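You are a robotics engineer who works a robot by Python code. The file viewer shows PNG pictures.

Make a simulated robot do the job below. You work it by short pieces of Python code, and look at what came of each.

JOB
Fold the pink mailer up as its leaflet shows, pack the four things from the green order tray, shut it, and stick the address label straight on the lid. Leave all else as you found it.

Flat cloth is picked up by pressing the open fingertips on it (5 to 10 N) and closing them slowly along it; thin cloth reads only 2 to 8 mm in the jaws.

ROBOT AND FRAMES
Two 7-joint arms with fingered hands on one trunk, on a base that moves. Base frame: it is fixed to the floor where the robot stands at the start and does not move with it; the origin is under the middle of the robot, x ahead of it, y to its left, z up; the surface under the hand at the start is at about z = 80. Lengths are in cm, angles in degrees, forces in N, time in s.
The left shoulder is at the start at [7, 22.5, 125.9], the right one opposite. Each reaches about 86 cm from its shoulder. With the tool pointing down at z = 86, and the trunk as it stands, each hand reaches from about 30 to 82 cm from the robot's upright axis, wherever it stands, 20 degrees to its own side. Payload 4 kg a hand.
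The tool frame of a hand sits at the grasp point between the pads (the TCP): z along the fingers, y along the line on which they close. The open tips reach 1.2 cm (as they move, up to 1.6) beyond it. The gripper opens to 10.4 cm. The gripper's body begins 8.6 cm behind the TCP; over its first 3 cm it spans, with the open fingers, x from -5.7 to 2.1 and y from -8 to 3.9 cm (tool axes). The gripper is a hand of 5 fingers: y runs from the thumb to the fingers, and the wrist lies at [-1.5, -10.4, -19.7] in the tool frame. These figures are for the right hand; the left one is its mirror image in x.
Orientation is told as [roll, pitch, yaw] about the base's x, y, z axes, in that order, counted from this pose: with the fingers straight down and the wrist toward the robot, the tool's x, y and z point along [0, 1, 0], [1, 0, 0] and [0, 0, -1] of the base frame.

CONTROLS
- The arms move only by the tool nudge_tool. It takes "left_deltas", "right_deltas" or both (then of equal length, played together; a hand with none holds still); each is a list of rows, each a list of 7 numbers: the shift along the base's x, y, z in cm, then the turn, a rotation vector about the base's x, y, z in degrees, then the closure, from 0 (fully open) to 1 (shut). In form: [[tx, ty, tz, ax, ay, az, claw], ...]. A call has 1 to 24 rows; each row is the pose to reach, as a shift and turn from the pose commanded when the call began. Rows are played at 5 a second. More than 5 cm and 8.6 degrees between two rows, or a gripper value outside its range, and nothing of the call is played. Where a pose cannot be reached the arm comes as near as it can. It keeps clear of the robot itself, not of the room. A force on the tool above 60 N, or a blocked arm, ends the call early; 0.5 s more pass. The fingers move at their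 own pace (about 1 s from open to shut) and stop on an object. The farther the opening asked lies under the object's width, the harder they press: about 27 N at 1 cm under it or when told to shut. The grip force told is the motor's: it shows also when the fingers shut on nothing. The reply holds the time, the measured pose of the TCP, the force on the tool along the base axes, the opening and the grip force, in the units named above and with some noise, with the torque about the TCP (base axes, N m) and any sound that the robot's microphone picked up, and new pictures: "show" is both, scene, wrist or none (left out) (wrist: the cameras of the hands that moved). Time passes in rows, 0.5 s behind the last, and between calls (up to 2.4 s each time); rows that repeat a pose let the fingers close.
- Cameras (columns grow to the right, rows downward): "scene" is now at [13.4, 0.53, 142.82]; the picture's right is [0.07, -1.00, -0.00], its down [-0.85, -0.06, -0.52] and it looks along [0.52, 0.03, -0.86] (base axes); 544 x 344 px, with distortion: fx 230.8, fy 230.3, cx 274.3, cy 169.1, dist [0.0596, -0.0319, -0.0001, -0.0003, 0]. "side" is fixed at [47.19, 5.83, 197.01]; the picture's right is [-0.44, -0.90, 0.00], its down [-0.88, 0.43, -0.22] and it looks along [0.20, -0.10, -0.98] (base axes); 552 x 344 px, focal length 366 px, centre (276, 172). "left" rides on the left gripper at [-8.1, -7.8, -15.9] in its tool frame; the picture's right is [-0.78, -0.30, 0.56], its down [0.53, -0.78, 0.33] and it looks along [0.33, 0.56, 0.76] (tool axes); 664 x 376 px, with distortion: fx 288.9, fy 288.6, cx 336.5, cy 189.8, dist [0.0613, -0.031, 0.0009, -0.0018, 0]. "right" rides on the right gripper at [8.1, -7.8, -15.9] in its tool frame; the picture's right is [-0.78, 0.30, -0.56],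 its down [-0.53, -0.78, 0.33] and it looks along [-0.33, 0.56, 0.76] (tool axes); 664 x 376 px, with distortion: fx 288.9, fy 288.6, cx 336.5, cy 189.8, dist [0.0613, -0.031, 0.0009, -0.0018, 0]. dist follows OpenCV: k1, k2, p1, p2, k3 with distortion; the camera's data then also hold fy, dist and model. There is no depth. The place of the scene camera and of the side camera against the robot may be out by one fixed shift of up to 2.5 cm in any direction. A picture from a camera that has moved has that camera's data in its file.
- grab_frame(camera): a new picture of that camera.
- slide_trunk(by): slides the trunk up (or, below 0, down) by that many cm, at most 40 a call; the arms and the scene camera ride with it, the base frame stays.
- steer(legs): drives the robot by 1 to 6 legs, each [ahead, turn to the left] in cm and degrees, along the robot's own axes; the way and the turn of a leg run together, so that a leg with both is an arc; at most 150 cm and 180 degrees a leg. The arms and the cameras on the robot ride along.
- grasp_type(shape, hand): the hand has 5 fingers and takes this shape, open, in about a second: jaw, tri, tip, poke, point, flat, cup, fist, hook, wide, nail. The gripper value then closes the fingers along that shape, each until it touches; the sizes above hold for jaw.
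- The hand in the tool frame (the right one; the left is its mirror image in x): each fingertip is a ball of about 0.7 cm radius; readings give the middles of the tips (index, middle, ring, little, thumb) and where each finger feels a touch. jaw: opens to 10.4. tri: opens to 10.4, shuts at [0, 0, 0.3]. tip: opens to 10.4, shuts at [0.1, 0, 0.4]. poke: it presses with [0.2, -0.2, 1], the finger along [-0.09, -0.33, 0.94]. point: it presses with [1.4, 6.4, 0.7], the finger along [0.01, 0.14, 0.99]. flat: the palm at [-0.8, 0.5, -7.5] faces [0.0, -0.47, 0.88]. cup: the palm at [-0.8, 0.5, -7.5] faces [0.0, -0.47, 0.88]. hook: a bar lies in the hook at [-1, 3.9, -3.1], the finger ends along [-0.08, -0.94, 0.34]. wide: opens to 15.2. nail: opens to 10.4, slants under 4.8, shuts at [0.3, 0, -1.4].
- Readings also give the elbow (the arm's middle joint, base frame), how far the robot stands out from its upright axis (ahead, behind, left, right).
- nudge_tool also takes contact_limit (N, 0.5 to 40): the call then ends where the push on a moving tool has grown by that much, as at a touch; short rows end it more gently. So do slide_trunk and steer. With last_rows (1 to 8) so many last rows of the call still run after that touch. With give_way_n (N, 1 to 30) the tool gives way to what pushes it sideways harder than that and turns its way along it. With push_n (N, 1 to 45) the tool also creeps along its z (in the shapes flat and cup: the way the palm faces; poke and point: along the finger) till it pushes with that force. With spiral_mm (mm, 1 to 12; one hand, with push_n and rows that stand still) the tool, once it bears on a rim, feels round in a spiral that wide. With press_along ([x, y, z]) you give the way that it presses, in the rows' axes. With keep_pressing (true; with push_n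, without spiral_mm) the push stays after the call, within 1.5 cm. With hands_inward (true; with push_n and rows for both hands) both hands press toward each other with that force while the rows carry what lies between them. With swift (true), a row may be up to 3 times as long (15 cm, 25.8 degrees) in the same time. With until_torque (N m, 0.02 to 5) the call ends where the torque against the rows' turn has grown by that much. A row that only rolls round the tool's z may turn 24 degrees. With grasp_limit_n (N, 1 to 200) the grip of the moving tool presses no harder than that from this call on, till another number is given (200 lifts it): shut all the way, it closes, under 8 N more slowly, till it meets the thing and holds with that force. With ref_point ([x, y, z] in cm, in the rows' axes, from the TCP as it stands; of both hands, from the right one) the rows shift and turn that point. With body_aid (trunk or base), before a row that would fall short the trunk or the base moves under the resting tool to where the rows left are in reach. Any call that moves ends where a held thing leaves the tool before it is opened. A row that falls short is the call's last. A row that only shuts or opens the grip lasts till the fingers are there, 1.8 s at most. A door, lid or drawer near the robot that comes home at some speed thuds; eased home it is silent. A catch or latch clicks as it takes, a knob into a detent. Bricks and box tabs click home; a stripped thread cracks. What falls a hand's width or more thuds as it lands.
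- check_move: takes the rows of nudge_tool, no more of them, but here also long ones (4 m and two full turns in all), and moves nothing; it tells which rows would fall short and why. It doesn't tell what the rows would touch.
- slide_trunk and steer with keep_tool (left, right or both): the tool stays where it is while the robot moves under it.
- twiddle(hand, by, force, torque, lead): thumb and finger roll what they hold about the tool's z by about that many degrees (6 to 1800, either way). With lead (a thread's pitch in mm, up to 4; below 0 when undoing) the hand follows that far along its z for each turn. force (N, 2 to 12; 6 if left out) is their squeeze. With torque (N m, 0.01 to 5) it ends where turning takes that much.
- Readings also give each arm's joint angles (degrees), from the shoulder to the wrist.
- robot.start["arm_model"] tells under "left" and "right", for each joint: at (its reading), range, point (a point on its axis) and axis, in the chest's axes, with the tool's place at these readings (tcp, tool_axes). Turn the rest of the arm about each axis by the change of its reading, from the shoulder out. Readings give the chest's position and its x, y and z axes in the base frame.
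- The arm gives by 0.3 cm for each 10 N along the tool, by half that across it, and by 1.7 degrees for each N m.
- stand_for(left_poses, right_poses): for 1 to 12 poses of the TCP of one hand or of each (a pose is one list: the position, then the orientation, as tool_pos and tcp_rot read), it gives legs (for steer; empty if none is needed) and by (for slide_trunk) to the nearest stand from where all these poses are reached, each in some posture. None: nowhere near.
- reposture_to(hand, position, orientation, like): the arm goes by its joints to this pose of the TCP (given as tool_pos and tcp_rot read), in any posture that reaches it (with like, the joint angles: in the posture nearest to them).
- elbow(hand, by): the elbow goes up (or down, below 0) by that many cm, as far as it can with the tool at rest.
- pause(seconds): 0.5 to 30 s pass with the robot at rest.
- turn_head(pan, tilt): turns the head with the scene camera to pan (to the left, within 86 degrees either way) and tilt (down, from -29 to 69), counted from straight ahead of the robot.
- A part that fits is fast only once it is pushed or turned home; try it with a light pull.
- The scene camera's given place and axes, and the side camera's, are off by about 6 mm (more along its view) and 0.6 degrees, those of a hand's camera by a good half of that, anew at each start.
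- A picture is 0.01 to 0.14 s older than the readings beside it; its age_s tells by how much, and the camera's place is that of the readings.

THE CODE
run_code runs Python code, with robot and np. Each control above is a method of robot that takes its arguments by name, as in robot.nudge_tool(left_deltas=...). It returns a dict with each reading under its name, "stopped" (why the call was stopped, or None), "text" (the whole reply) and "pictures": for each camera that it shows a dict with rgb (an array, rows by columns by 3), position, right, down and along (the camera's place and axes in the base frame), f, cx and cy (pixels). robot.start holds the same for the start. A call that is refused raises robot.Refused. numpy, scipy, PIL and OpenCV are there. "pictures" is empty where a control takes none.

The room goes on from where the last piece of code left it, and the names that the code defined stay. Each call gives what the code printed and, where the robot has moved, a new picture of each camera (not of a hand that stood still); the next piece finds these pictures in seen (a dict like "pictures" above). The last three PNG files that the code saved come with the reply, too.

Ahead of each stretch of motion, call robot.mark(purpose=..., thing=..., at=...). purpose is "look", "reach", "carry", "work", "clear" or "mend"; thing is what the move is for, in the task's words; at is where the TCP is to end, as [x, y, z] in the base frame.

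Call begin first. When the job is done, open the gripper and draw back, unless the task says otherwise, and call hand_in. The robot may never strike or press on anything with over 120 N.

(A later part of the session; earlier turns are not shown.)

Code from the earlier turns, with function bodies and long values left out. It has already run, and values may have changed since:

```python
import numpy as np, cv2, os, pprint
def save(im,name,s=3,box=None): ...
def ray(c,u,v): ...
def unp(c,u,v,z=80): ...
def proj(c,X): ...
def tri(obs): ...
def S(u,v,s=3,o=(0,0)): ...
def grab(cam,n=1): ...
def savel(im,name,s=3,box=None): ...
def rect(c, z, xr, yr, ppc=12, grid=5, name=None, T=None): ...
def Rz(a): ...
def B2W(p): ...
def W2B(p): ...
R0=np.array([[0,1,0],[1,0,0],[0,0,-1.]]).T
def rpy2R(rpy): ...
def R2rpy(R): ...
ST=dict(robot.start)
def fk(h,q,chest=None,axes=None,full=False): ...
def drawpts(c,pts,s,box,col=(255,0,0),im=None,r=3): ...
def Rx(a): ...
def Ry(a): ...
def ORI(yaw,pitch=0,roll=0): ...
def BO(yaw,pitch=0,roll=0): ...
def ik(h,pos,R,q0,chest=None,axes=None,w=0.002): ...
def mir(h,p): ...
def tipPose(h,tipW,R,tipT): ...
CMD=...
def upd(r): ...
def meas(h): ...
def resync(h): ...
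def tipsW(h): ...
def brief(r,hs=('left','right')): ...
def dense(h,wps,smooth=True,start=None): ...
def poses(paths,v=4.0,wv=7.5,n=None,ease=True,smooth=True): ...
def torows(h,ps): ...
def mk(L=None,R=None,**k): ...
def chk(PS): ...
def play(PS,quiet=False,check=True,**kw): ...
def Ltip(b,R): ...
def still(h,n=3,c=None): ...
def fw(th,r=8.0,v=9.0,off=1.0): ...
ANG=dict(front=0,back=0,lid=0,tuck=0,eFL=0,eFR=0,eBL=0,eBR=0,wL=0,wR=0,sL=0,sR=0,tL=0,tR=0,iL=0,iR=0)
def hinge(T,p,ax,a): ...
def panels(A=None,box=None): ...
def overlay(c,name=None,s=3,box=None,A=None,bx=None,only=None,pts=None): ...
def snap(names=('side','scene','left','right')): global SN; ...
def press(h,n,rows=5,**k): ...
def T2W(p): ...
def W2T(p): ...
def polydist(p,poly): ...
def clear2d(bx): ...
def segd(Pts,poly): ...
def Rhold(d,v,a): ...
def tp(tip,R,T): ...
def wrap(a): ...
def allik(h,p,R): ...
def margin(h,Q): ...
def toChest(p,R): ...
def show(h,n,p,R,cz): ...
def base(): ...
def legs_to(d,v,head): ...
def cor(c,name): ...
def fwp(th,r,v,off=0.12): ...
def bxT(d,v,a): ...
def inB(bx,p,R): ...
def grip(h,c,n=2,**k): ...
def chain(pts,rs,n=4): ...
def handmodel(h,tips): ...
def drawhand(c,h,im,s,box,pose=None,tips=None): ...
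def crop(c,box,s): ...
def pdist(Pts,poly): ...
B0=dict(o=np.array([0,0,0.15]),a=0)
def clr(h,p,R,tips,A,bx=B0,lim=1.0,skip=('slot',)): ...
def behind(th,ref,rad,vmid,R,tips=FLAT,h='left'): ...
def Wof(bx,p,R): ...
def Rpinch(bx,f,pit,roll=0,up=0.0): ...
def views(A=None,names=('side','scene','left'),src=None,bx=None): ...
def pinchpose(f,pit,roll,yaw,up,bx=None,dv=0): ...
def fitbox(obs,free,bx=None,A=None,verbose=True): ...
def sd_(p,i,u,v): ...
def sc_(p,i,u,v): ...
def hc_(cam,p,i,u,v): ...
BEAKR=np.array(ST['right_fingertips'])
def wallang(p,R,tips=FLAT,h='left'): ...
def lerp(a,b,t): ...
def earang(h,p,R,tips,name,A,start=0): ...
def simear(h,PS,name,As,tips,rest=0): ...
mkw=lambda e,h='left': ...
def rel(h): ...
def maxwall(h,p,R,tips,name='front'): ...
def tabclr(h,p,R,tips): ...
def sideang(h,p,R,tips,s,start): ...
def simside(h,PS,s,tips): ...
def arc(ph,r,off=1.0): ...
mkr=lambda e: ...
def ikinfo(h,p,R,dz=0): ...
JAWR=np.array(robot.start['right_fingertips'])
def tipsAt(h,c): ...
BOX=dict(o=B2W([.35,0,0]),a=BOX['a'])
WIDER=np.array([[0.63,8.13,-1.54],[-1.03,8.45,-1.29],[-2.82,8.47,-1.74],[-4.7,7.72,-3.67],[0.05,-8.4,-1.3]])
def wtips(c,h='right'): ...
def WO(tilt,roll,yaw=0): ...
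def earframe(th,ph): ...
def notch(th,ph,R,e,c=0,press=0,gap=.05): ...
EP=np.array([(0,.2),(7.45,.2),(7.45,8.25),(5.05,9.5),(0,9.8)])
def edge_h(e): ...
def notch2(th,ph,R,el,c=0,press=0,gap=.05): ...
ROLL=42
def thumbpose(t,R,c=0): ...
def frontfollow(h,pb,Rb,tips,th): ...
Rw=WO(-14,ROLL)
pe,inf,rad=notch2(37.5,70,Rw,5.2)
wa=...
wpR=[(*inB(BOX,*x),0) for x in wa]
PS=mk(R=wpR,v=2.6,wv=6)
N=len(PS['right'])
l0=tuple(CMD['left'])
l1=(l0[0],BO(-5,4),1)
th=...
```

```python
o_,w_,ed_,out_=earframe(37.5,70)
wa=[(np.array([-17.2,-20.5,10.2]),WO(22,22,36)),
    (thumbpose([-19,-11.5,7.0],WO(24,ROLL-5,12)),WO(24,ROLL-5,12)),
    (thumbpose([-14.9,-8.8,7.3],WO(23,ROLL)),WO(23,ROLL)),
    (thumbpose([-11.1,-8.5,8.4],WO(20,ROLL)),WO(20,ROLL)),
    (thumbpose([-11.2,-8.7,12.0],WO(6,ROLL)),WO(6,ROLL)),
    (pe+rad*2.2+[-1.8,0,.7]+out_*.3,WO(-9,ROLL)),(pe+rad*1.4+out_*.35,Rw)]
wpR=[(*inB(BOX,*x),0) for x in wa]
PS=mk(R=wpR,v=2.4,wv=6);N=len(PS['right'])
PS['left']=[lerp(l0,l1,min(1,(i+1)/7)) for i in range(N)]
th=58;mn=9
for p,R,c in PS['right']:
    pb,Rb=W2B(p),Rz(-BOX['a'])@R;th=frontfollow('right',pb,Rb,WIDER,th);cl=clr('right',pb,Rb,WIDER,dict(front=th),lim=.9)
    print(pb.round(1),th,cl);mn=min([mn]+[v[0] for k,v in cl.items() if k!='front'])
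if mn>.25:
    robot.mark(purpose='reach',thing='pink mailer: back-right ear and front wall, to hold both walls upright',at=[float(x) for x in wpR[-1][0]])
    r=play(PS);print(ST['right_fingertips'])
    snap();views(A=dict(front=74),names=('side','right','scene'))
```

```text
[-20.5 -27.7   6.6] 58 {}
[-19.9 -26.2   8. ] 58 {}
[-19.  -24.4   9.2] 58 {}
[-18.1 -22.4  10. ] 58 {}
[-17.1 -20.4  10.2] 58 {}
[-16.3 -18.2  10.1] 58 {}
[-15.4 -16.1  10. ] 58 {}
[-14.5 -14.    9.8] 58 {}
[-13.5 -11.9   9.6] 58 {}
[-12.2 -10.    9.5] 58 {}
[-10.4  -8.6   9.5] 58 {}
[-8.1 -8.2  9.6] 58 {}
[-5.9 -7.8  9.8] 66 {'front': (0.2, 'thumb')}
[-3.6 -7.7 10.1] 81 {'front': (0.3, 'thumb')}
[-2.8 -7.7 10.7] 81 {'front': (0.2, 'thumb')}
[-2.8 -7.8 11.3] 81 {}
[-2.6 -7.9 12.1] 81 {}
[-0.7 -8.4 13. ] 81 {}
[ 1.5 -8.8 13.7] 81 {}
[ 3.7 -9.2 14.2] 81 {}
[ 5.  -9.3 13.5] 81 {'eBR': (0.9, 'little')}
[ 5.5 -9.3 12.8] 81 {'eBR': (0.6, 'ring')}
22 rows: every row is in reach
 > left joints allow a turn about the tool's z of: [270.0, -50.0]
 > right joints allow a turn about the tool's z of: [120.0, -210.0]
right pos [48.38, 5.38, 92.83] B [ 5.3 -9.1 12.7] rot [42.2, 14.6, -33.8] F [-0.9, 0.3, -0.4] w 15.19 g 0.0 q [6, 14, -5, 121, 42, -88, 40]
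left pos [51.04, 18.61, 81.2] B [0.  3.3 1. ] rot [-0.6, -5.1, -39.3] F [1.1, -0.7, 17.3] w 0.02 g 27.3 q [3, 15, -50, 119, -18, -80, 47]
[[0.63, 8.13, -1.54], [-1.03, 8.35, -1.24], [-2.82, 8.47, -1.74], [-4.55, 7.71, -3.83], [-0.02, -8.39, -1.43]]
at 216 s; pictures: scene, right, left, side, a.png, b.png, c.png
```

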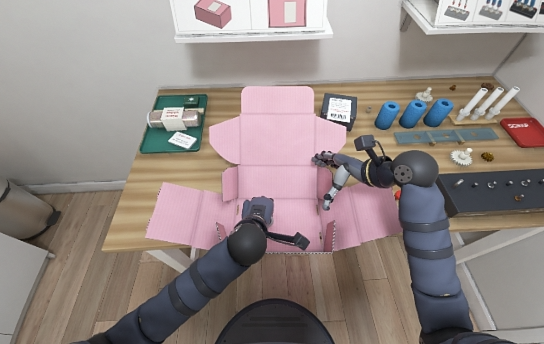

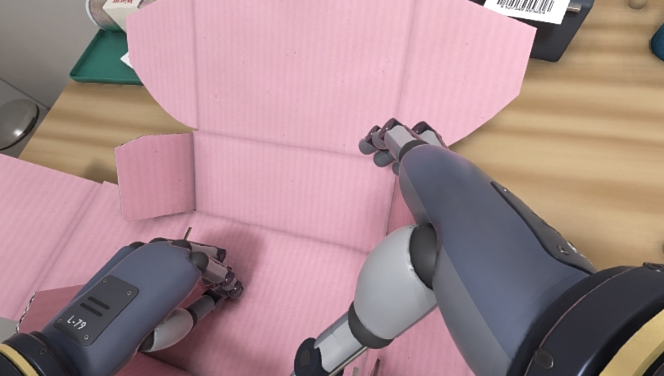

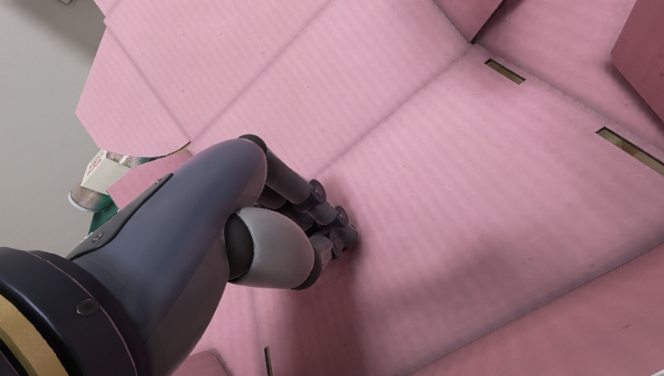

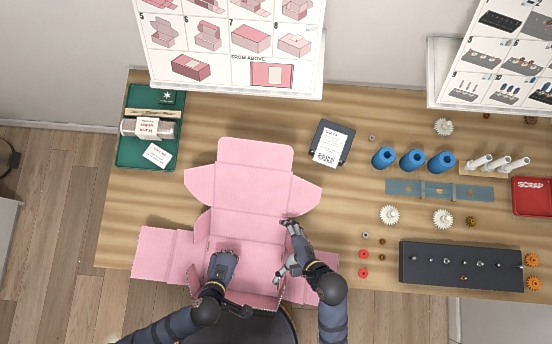

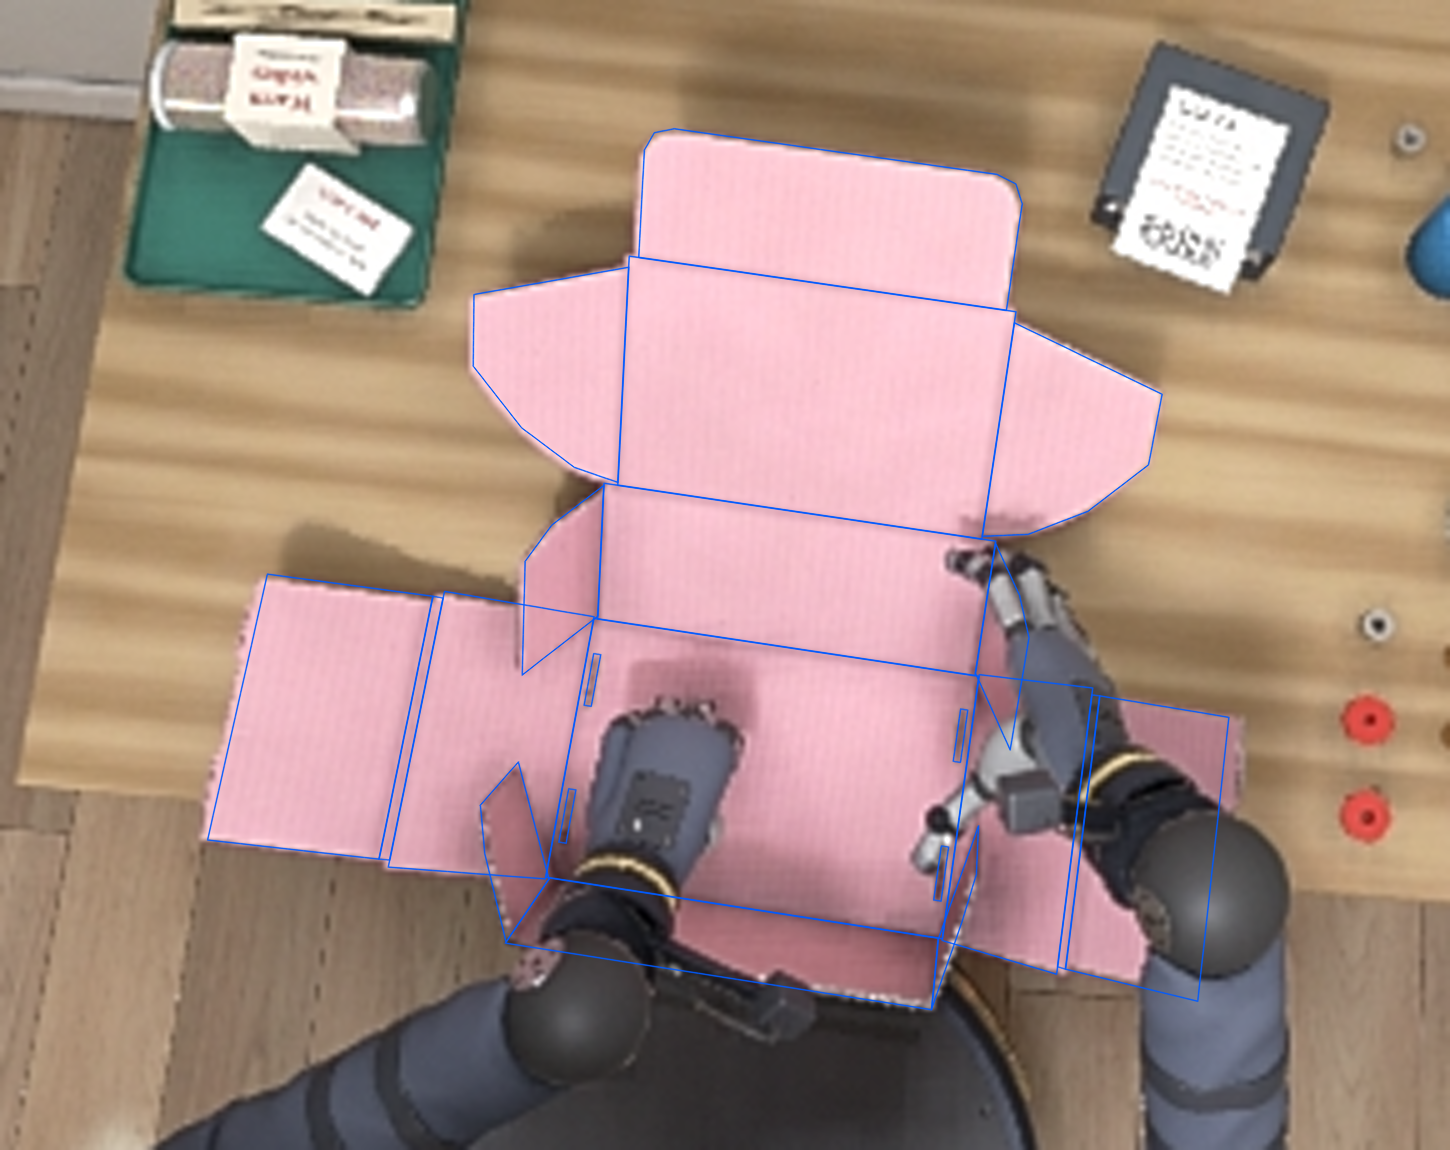

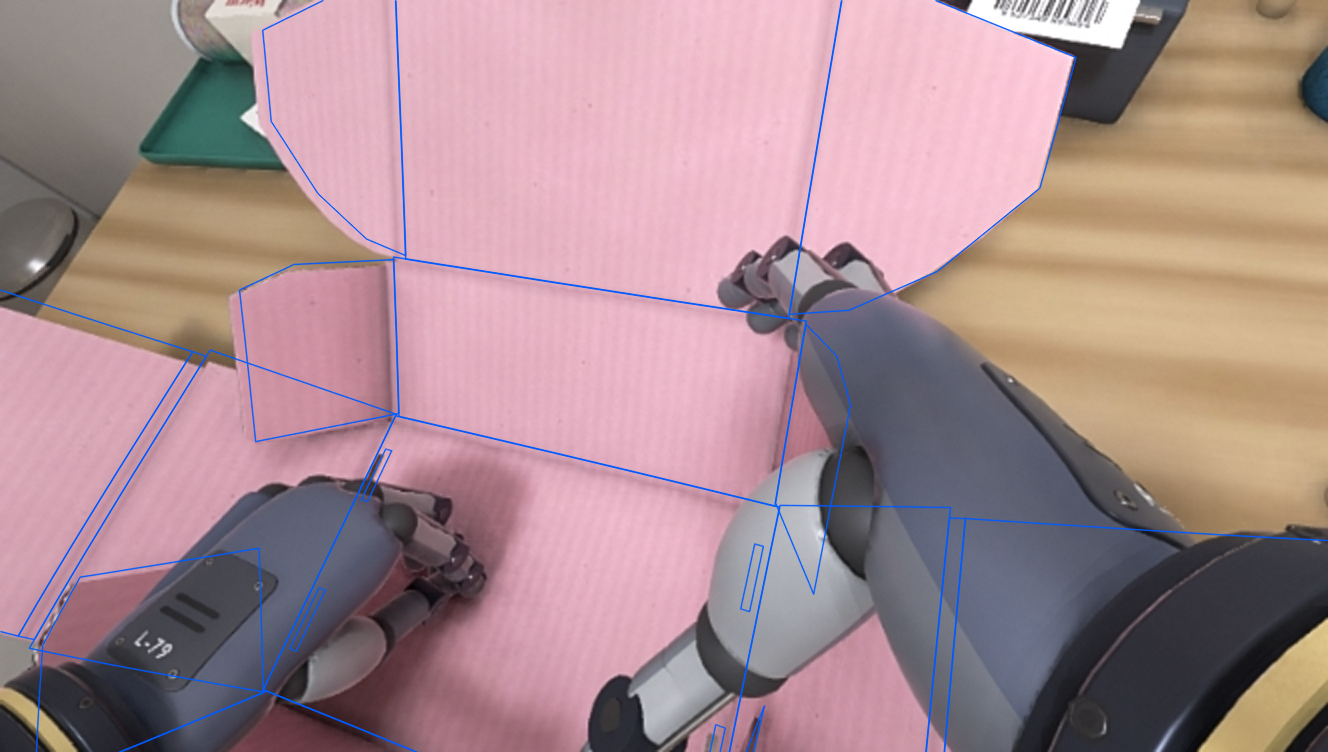

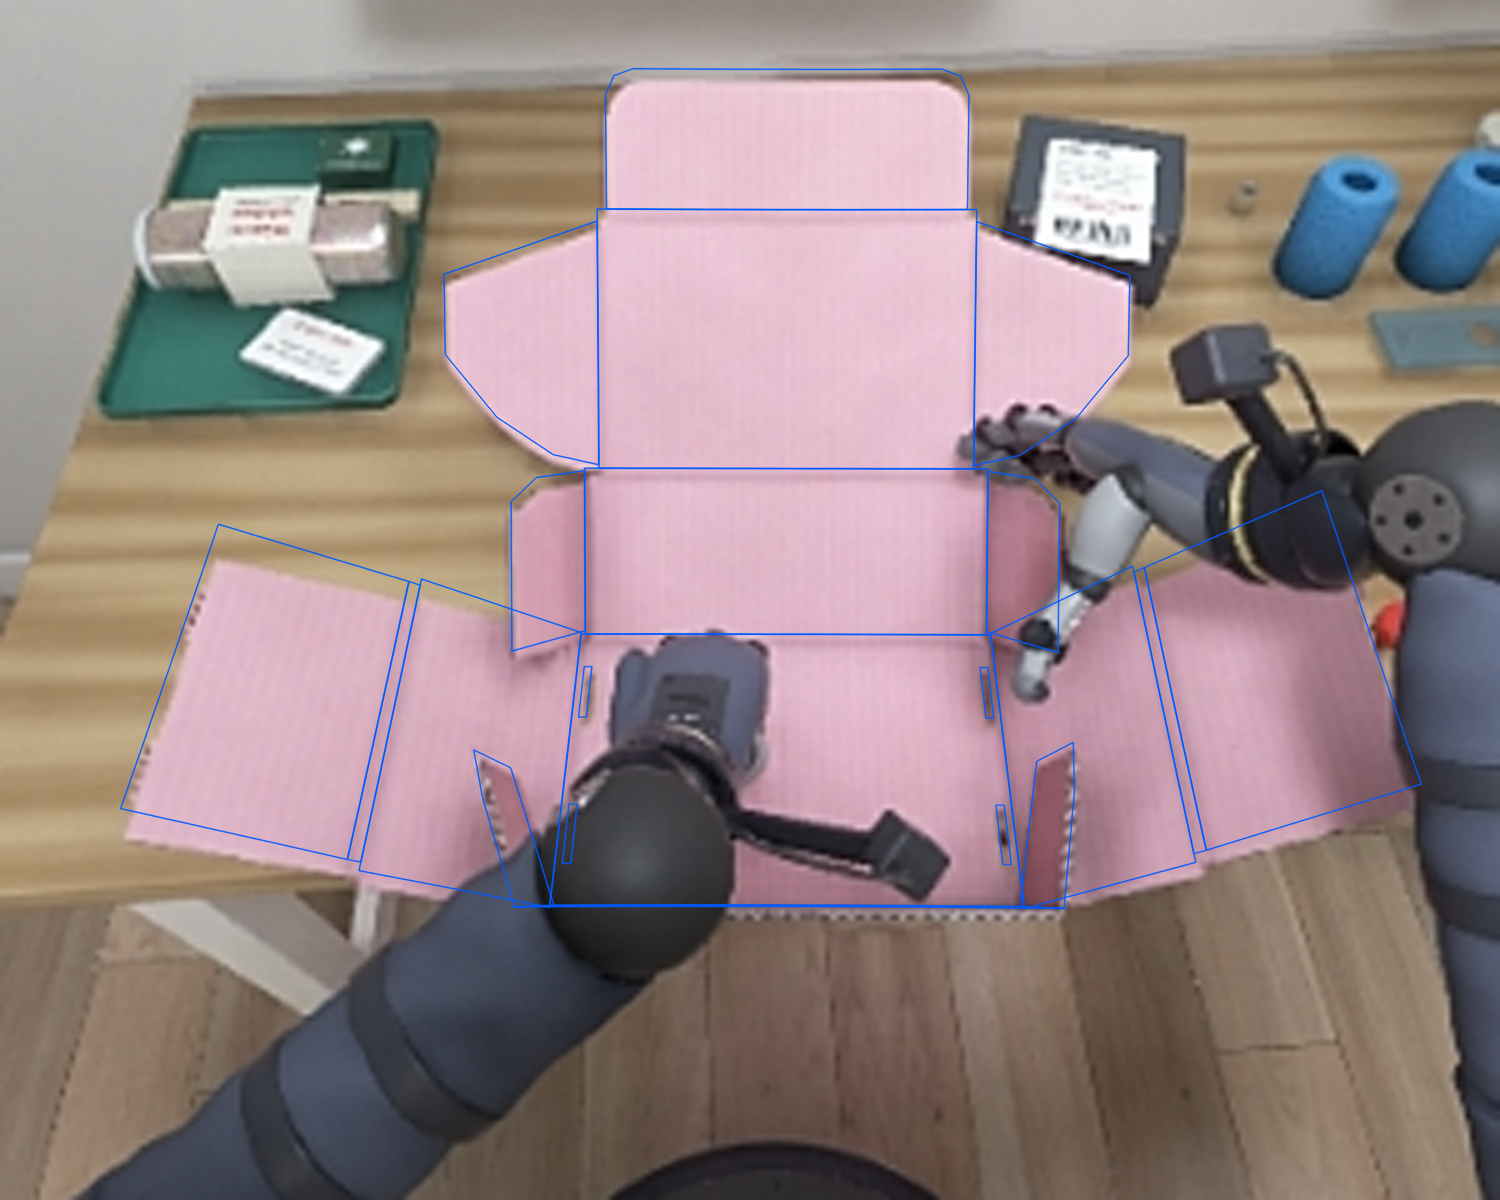

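```python
ANG.update(front=74,sL=31,sR=48)
SN={k:grab(k,4) for k in('side','scene','right')}
tw=tipsW('right');print(W2B(tw).round(2),W2B(panels()['eBR']).round(2))
overlay(cor(SN['scene'],'scene'),'a.png',s=22,box=(305,145,350,205),only=['eBR'],pts=tw)
overlay(cor(SN['side'],'side'),'b.png',s=24,box=(272,208,312,262),only=['eBR'],pts=tw)
overlay(cor(SN['right'],'right'),'c.png',s=8,box=(345,110,465,260),only=['eBR','back'],pts=tw)
```

```text
[[ 13.56  -9.63  12.14]
 [ 13.44 -10.66  10.79]
 [ 13.37 -12.32   9.96]
 [ 12.75 -15.01  10.52]
 [ -2.55 -10.19  15.81]] [[  8.06 -12.     0.22]
 [  3.8  -14.55   5.78]
 [ 10.18 -14.55  10.68]
 [ 12.55 -13.73   9.65]
 [ 15.67 -12.     6.07]]
at 216 s; pictures: a.png, b.png, c.png
```

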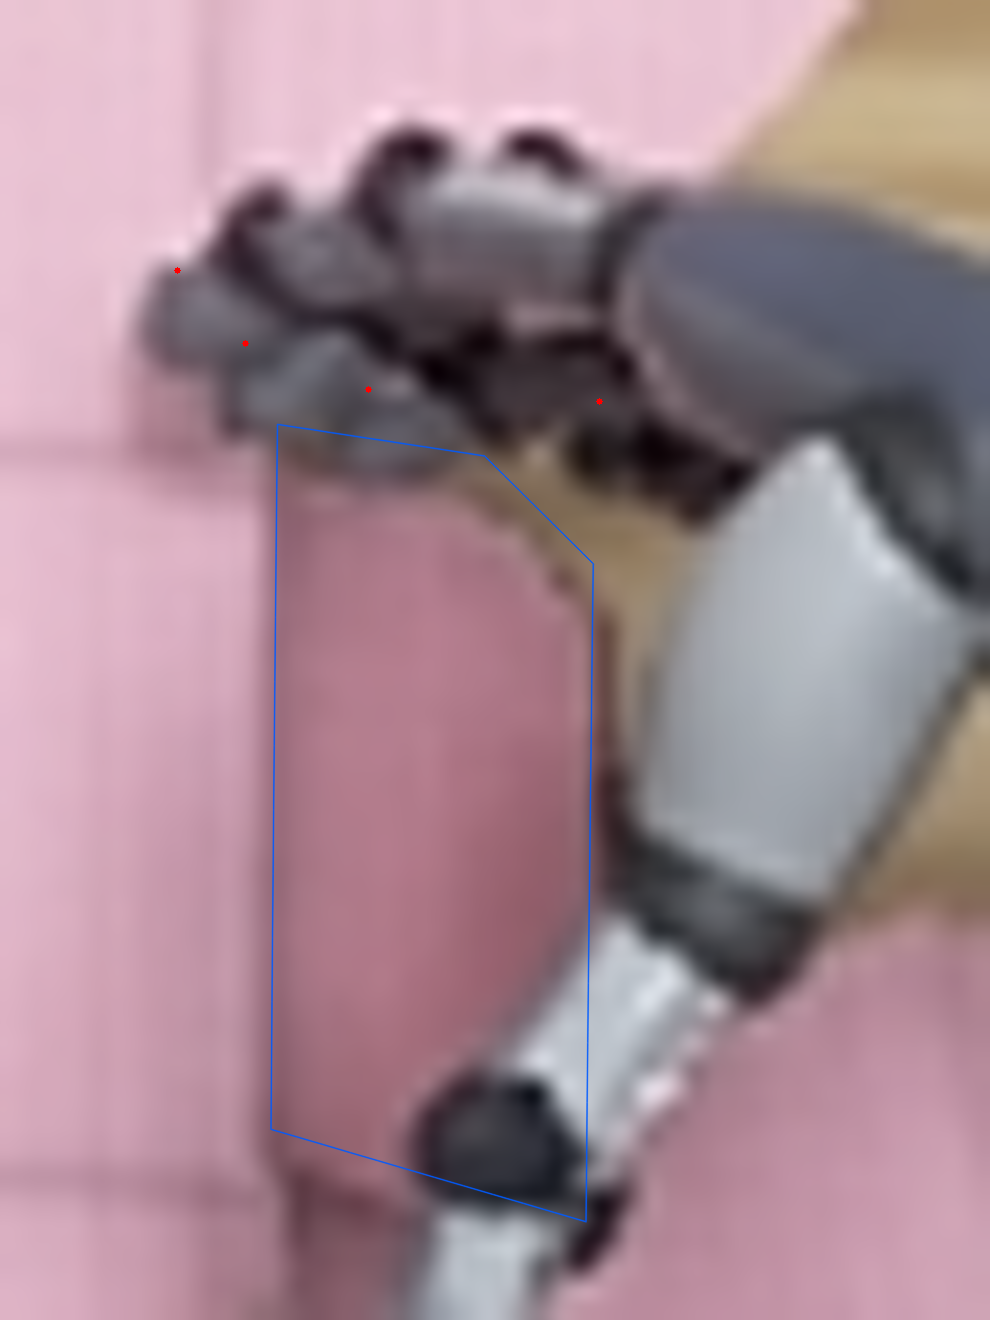

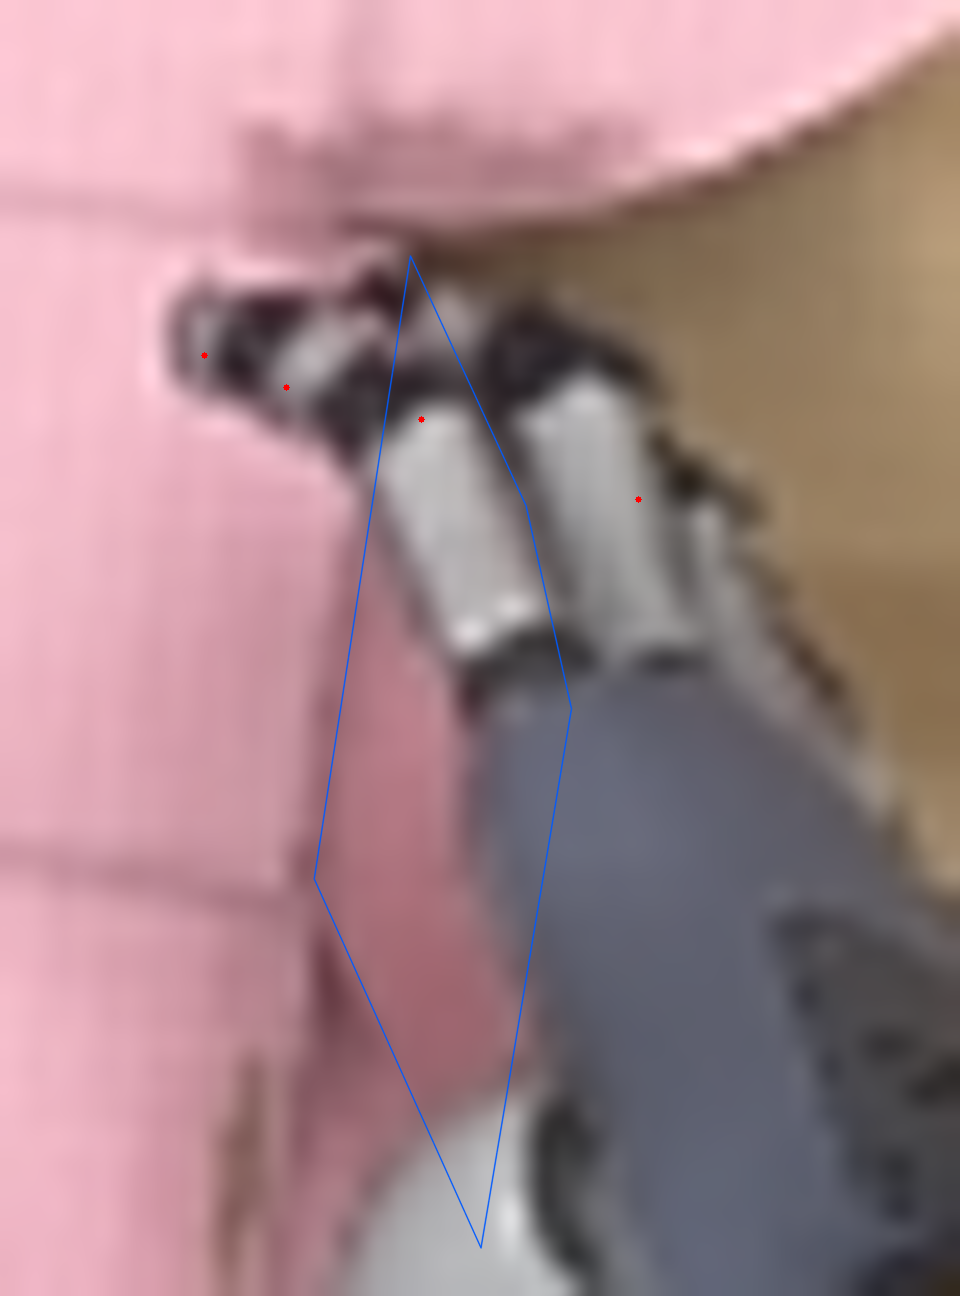

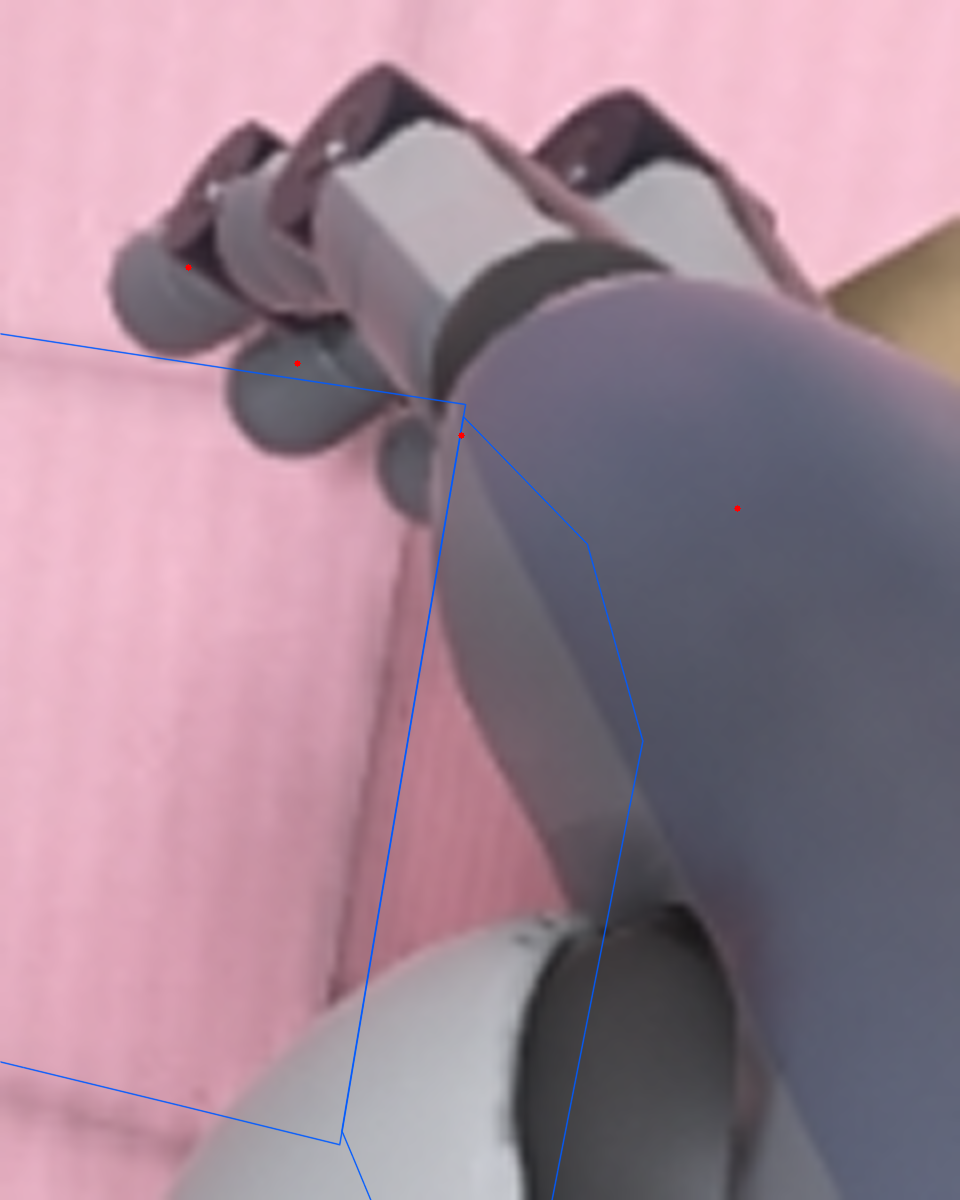

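```python
names=[k for k,v in list(globals().items()) if callable(v) and getattr(v,'__module__',None) in (None,'__main__',globals().get('__name__')) and not k.startswith('_')]
snap();views(names=('side','scene','right'))
print(rel('left'),rel('right'))
```

```text
(array([0.03, 3.29, 1.05]), array([[ 0.09,  0.99,  0.09],
       [ 1.  , -0.09, -0.02],
       [-0.01,  0.09, -1.  ]])) (array([ 5.29, -9.14, 12.68]), array([[ 0.16,  0.97, -0.19],
       [ 0.74,  0.01,  0.67],
       [ 0.65, -0.25, -0.72]]))
at 216 s; pictures: a.png, b.png, c.png
```

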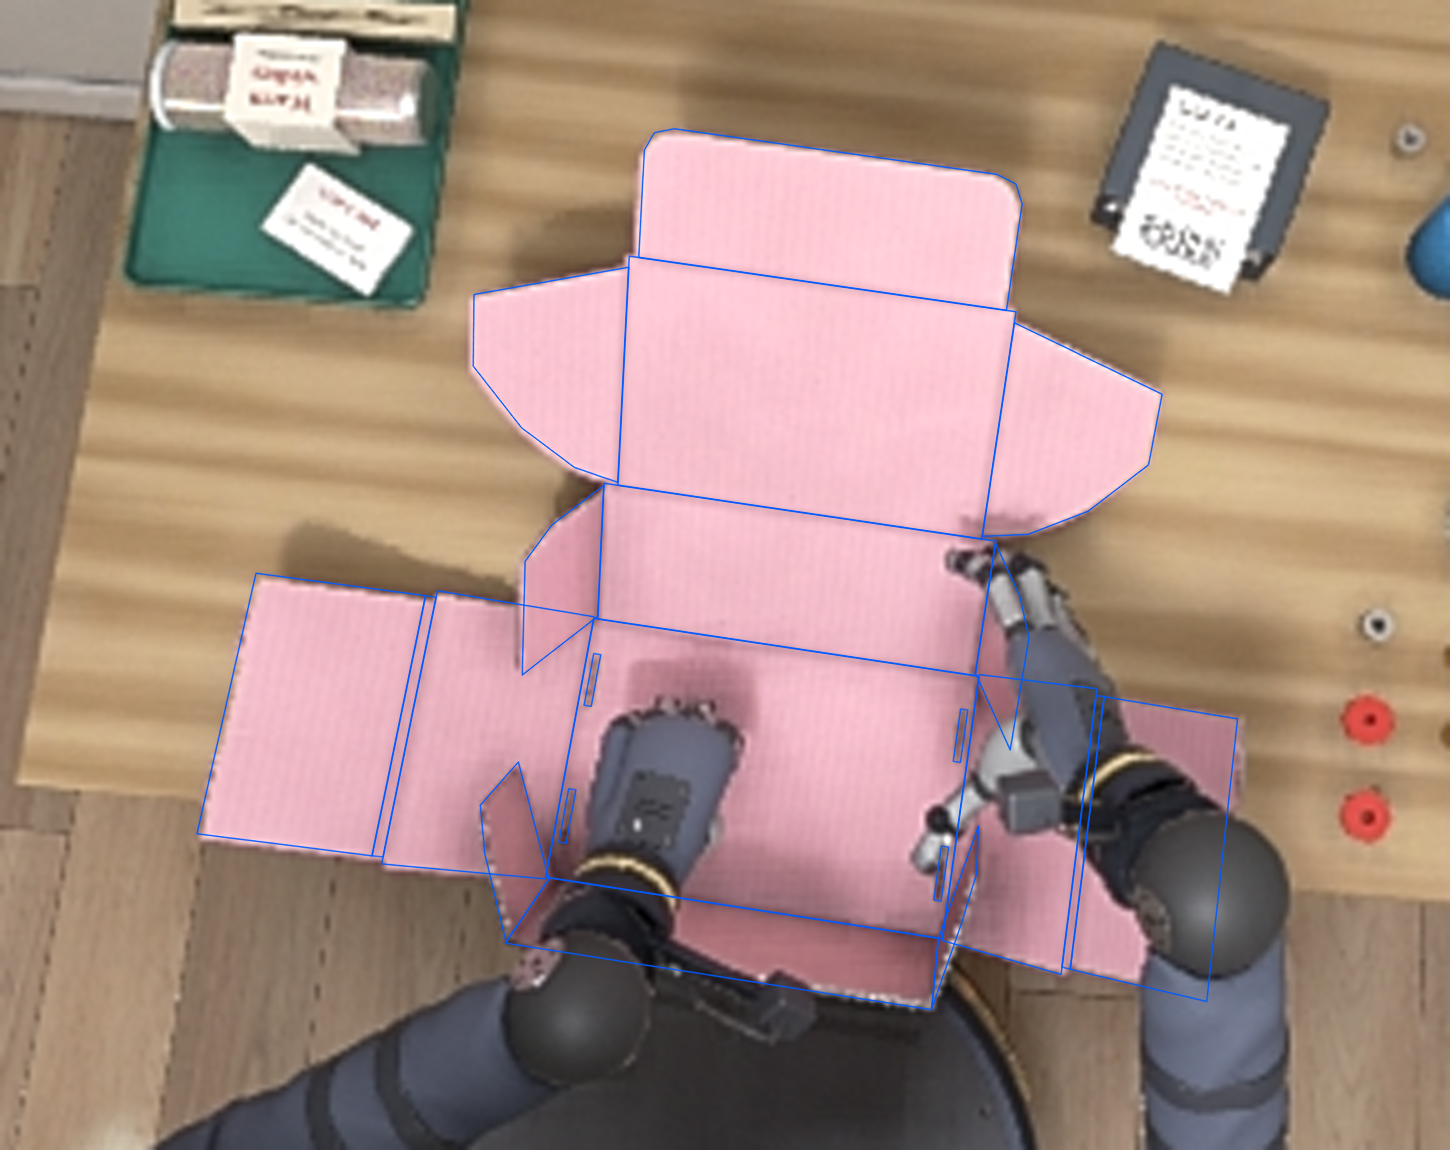

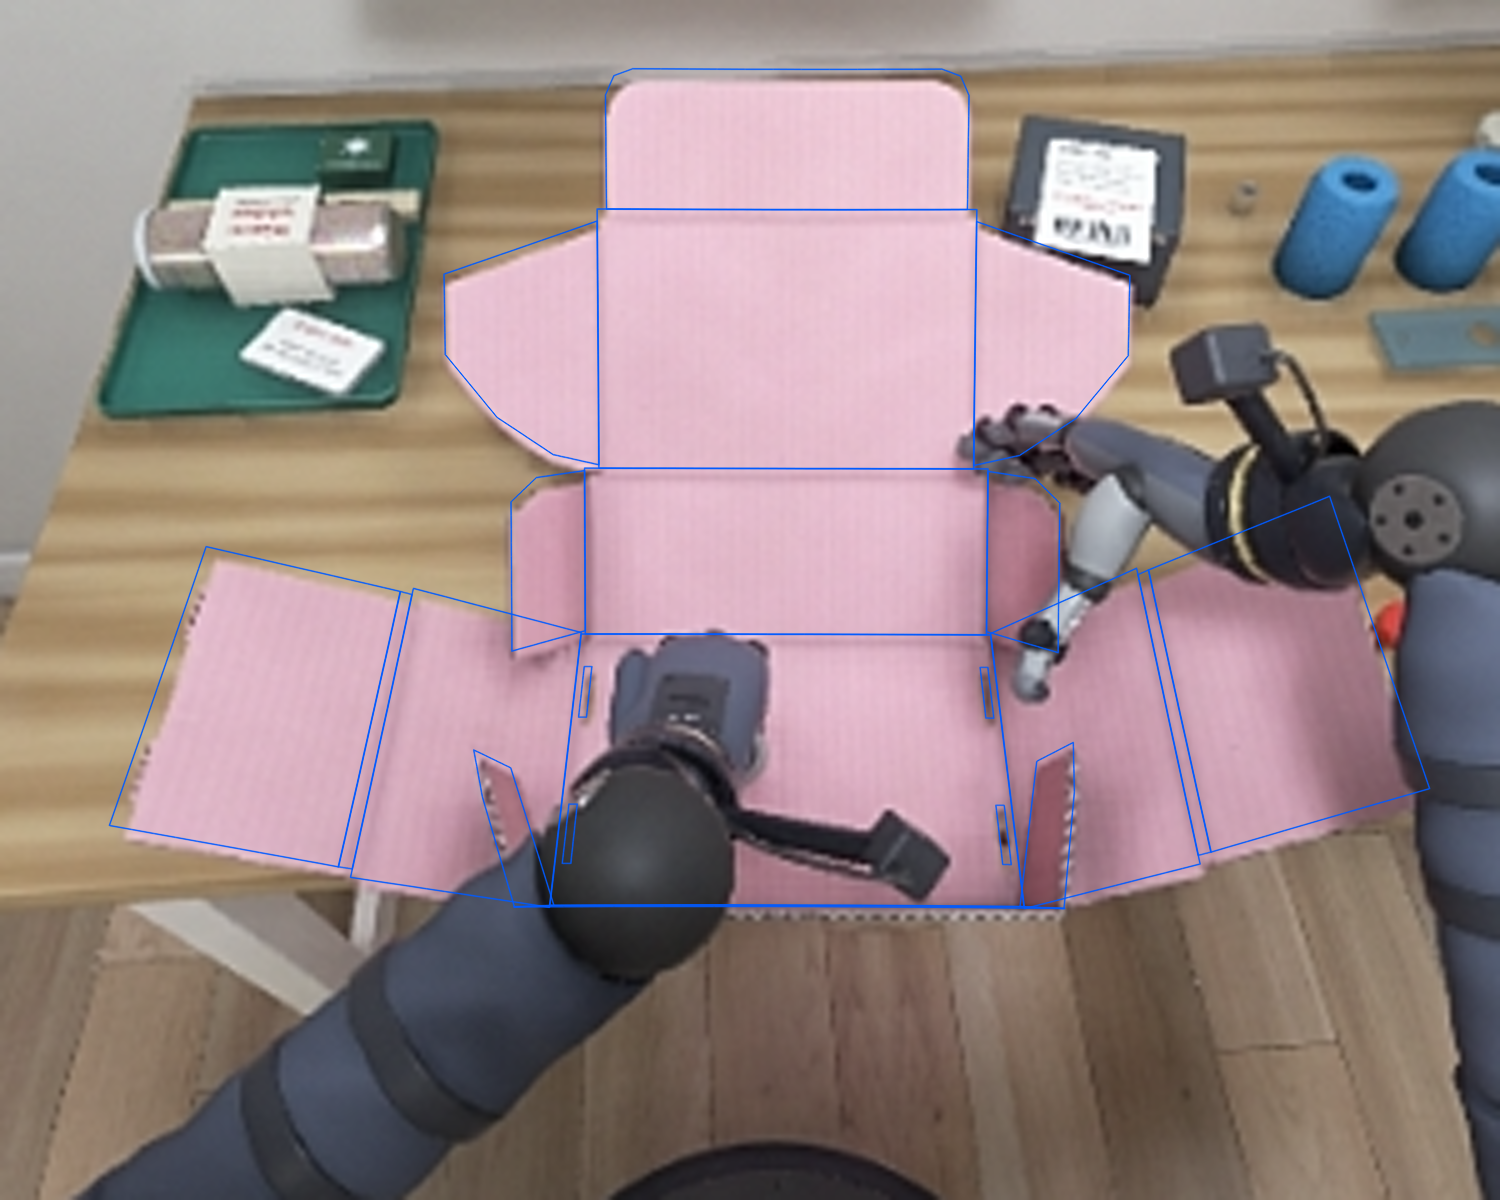

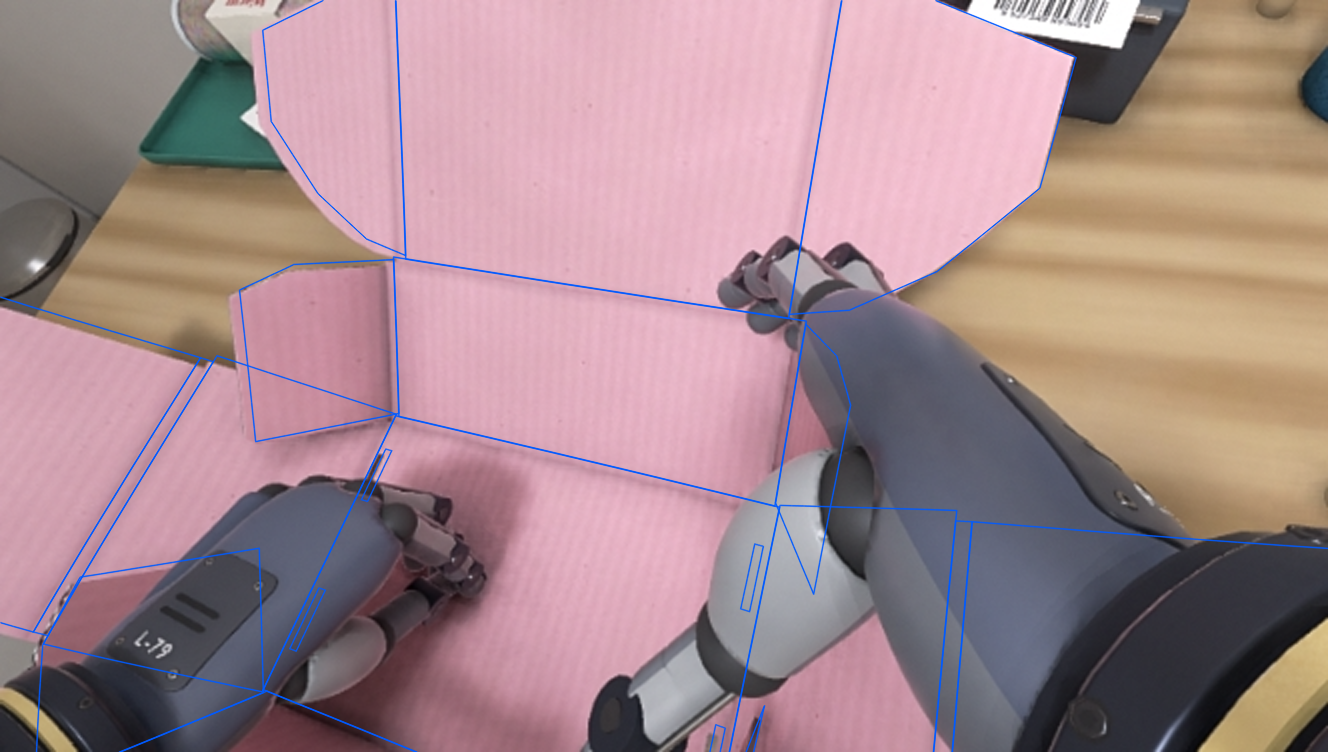

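```python
print(pe,Rw,ST['right_wrist_force'],ST['left_wrist_force'])
for th,ph,t in ((37.5,70,-14),(55,76,-8),(72,84,-3),(90,89,2)):
    print(th,notch2(th,ph,WO(t,42),5.2,press=.4))
print({k:v for k,v in ST.items() if 'finger' in k or 'touch' in k})
```

```text
[ 4.79 -8.93 11.63] [[ 0.16  0.97 -0.18]
 [ 0.74  0.    0.67]
 [ 0.65 -0.24 -0.72]] [-0.9, 0.3, -0.4] [1.1, -0.7, 17.3]
37.5 (array([ 4.61, -8.93, 11.27]), {'guard': 0.44, 'ce': 5.3, 'ch': 10.0, 'ringlat': -1.29}, array([0.44, 0.  , 0.9 ]))
55 (array([ 1.37, -8.45, 11.48]), {'guard': 0.44, 'ce': 5.2, 'ch': 10.0, 'ringlat': -1.43}, array([0.15, 0.  , 0.99]))
72 (array([-1.89, -7.76, 10.78]), {'guard': 0.46, 'ce': 5.2, 'ch': 10.0, 'ringlat': -1.59}, array([-0.16,  0.  ,  0.99]))
90 (array([-4.97, -7.31,  9.03]), {'guard': 0.44, 'ce': 5.1, 'ch': 10.1, 'ringlat': -1.67}, array([-0.45,  0.  ,  0.89]))
{'left_fingertips': [[-0.74, 0.2, 0.36], [1.09, 0.11, 0.32], [2.87, 0.41, -0.03], [4.18, 0.57, -1.18], [0.09, 0.14, 0.02]], 'right_fingertips': [[0.63, 8.13, -1.54], [-1.03, 8.35, -1.24], [-2.82, 8.47, -1.74], [-4.55, 7.71, -3.83], [-0.02, -8.39, -1.43]], 'right_touch': [None, [-0.73, 11.28, -1.73], None, None, None], 'left_touch': [None, [0.71, 11.29, -1.79], None, None, None]}
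at 216 s; pictures: none, as the robot has not moved
```

```python
p,info,rad=notch2(37.5,70,Rw,5.2,press=.3)
P0=inB(BOX,p,Rw)
robot.mark(purpose='reach',thing='back wall of the pink mailer (by its ear)',at=P0[0].tolist())
PS=mk(R=[(*P0,0)],v=.8)
r=play(PS)
print(r['text'])
SN['right']=grab('right',2);SN['side']=grab('side',2);SN['scene']=grab('scene',2);views(names=('side','scene','right'))
```

```text
4 rows: every row is in reach
 > right_touch: [-, -, [-3.44, 7.94, -3.61], -, -]
 > right joints allow a turn about the tool's z of: [120.0, -210.0]
right pos [47.82, 5.8, 91.4] B [ 4.6 -9.1 11.2] rot [42.1, 14.5, -33.8] F [0.9, -0.5, 0.2] w 15.19 g 0.1 q [3, 13, -5, 121, 42, -86, 39]
time: 216.8
left_tool_pos: [51.04, 18.61, 81.2]
left_tcp_rot: [-0.6, -5.0, -39.3]
left_wrist_force: [1.4, -0.8, 17.2]
left_moment: [-0.09, 0.0, 0.03]
left_gripper_width: 0.02
left_grasp_force: 26.3
left_shape: jaw
left_fingertips: [[-0.74, 0.2, 0.36], [1.09, 0.11, 0.32], [2.87, 0.41, -0.03], [4.18, 0.57, -1.18], [0.09, 0.14, 0.02]]
left_joint angles: [2.9, 14.7, -50.1, 118.8, -18.5, -79.9, 47.4]
left_elbow: [42.12, 57.41, 91.89]
right_tool_pos: [47.82, 5.8, 91.4]
right_tcp_rot: [42.1, 14.5, -33.8]
right_wrist_force: [0.9, -0.5, 0.2]
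right_moment: [-0.05, -0.02, 0.04]
right_gripper_width: 15.19
right_grasp_force: 0.1
right_shape: wide
right_fingertips: [[0.63, 8.13, -1.54], [-1.03, 8.35, -1.24], [-2.68, 8.43, -1.7], [-4.55, 7.71, -3.83], [-0.02, -8.39, -1.43]]
right_touch: [-, -, [-3.44, 7.94, -3.61], -, -]
right_joint angles: [3.3, 13.4, -5.1, 121.2, 41.6, -86.0, 38.8]
right_elbow: [9.34, 7.88, 92.15]
right joints allow a turn about the tool's z of: [120.0, -210.0]
trunk travel left (down, up): [-73.5, 20.5]
robot x, y, heading: [17.04, 38.61, -34.4]
stands out: [53.8, 27.0, 36.5, 36.0]
chest position: [16.98, 38.74, 124.14]
chest axes: [[0.8262, -0.5633, 0.0011], [0.5633, 0.8262, 0.0001], [-0.0009, 0.0006, 1.0]]
head pan, tilt: [0.1, 55.0]
at 217 s; pictures: scene, right, side, a.png, b.png, c.png
```

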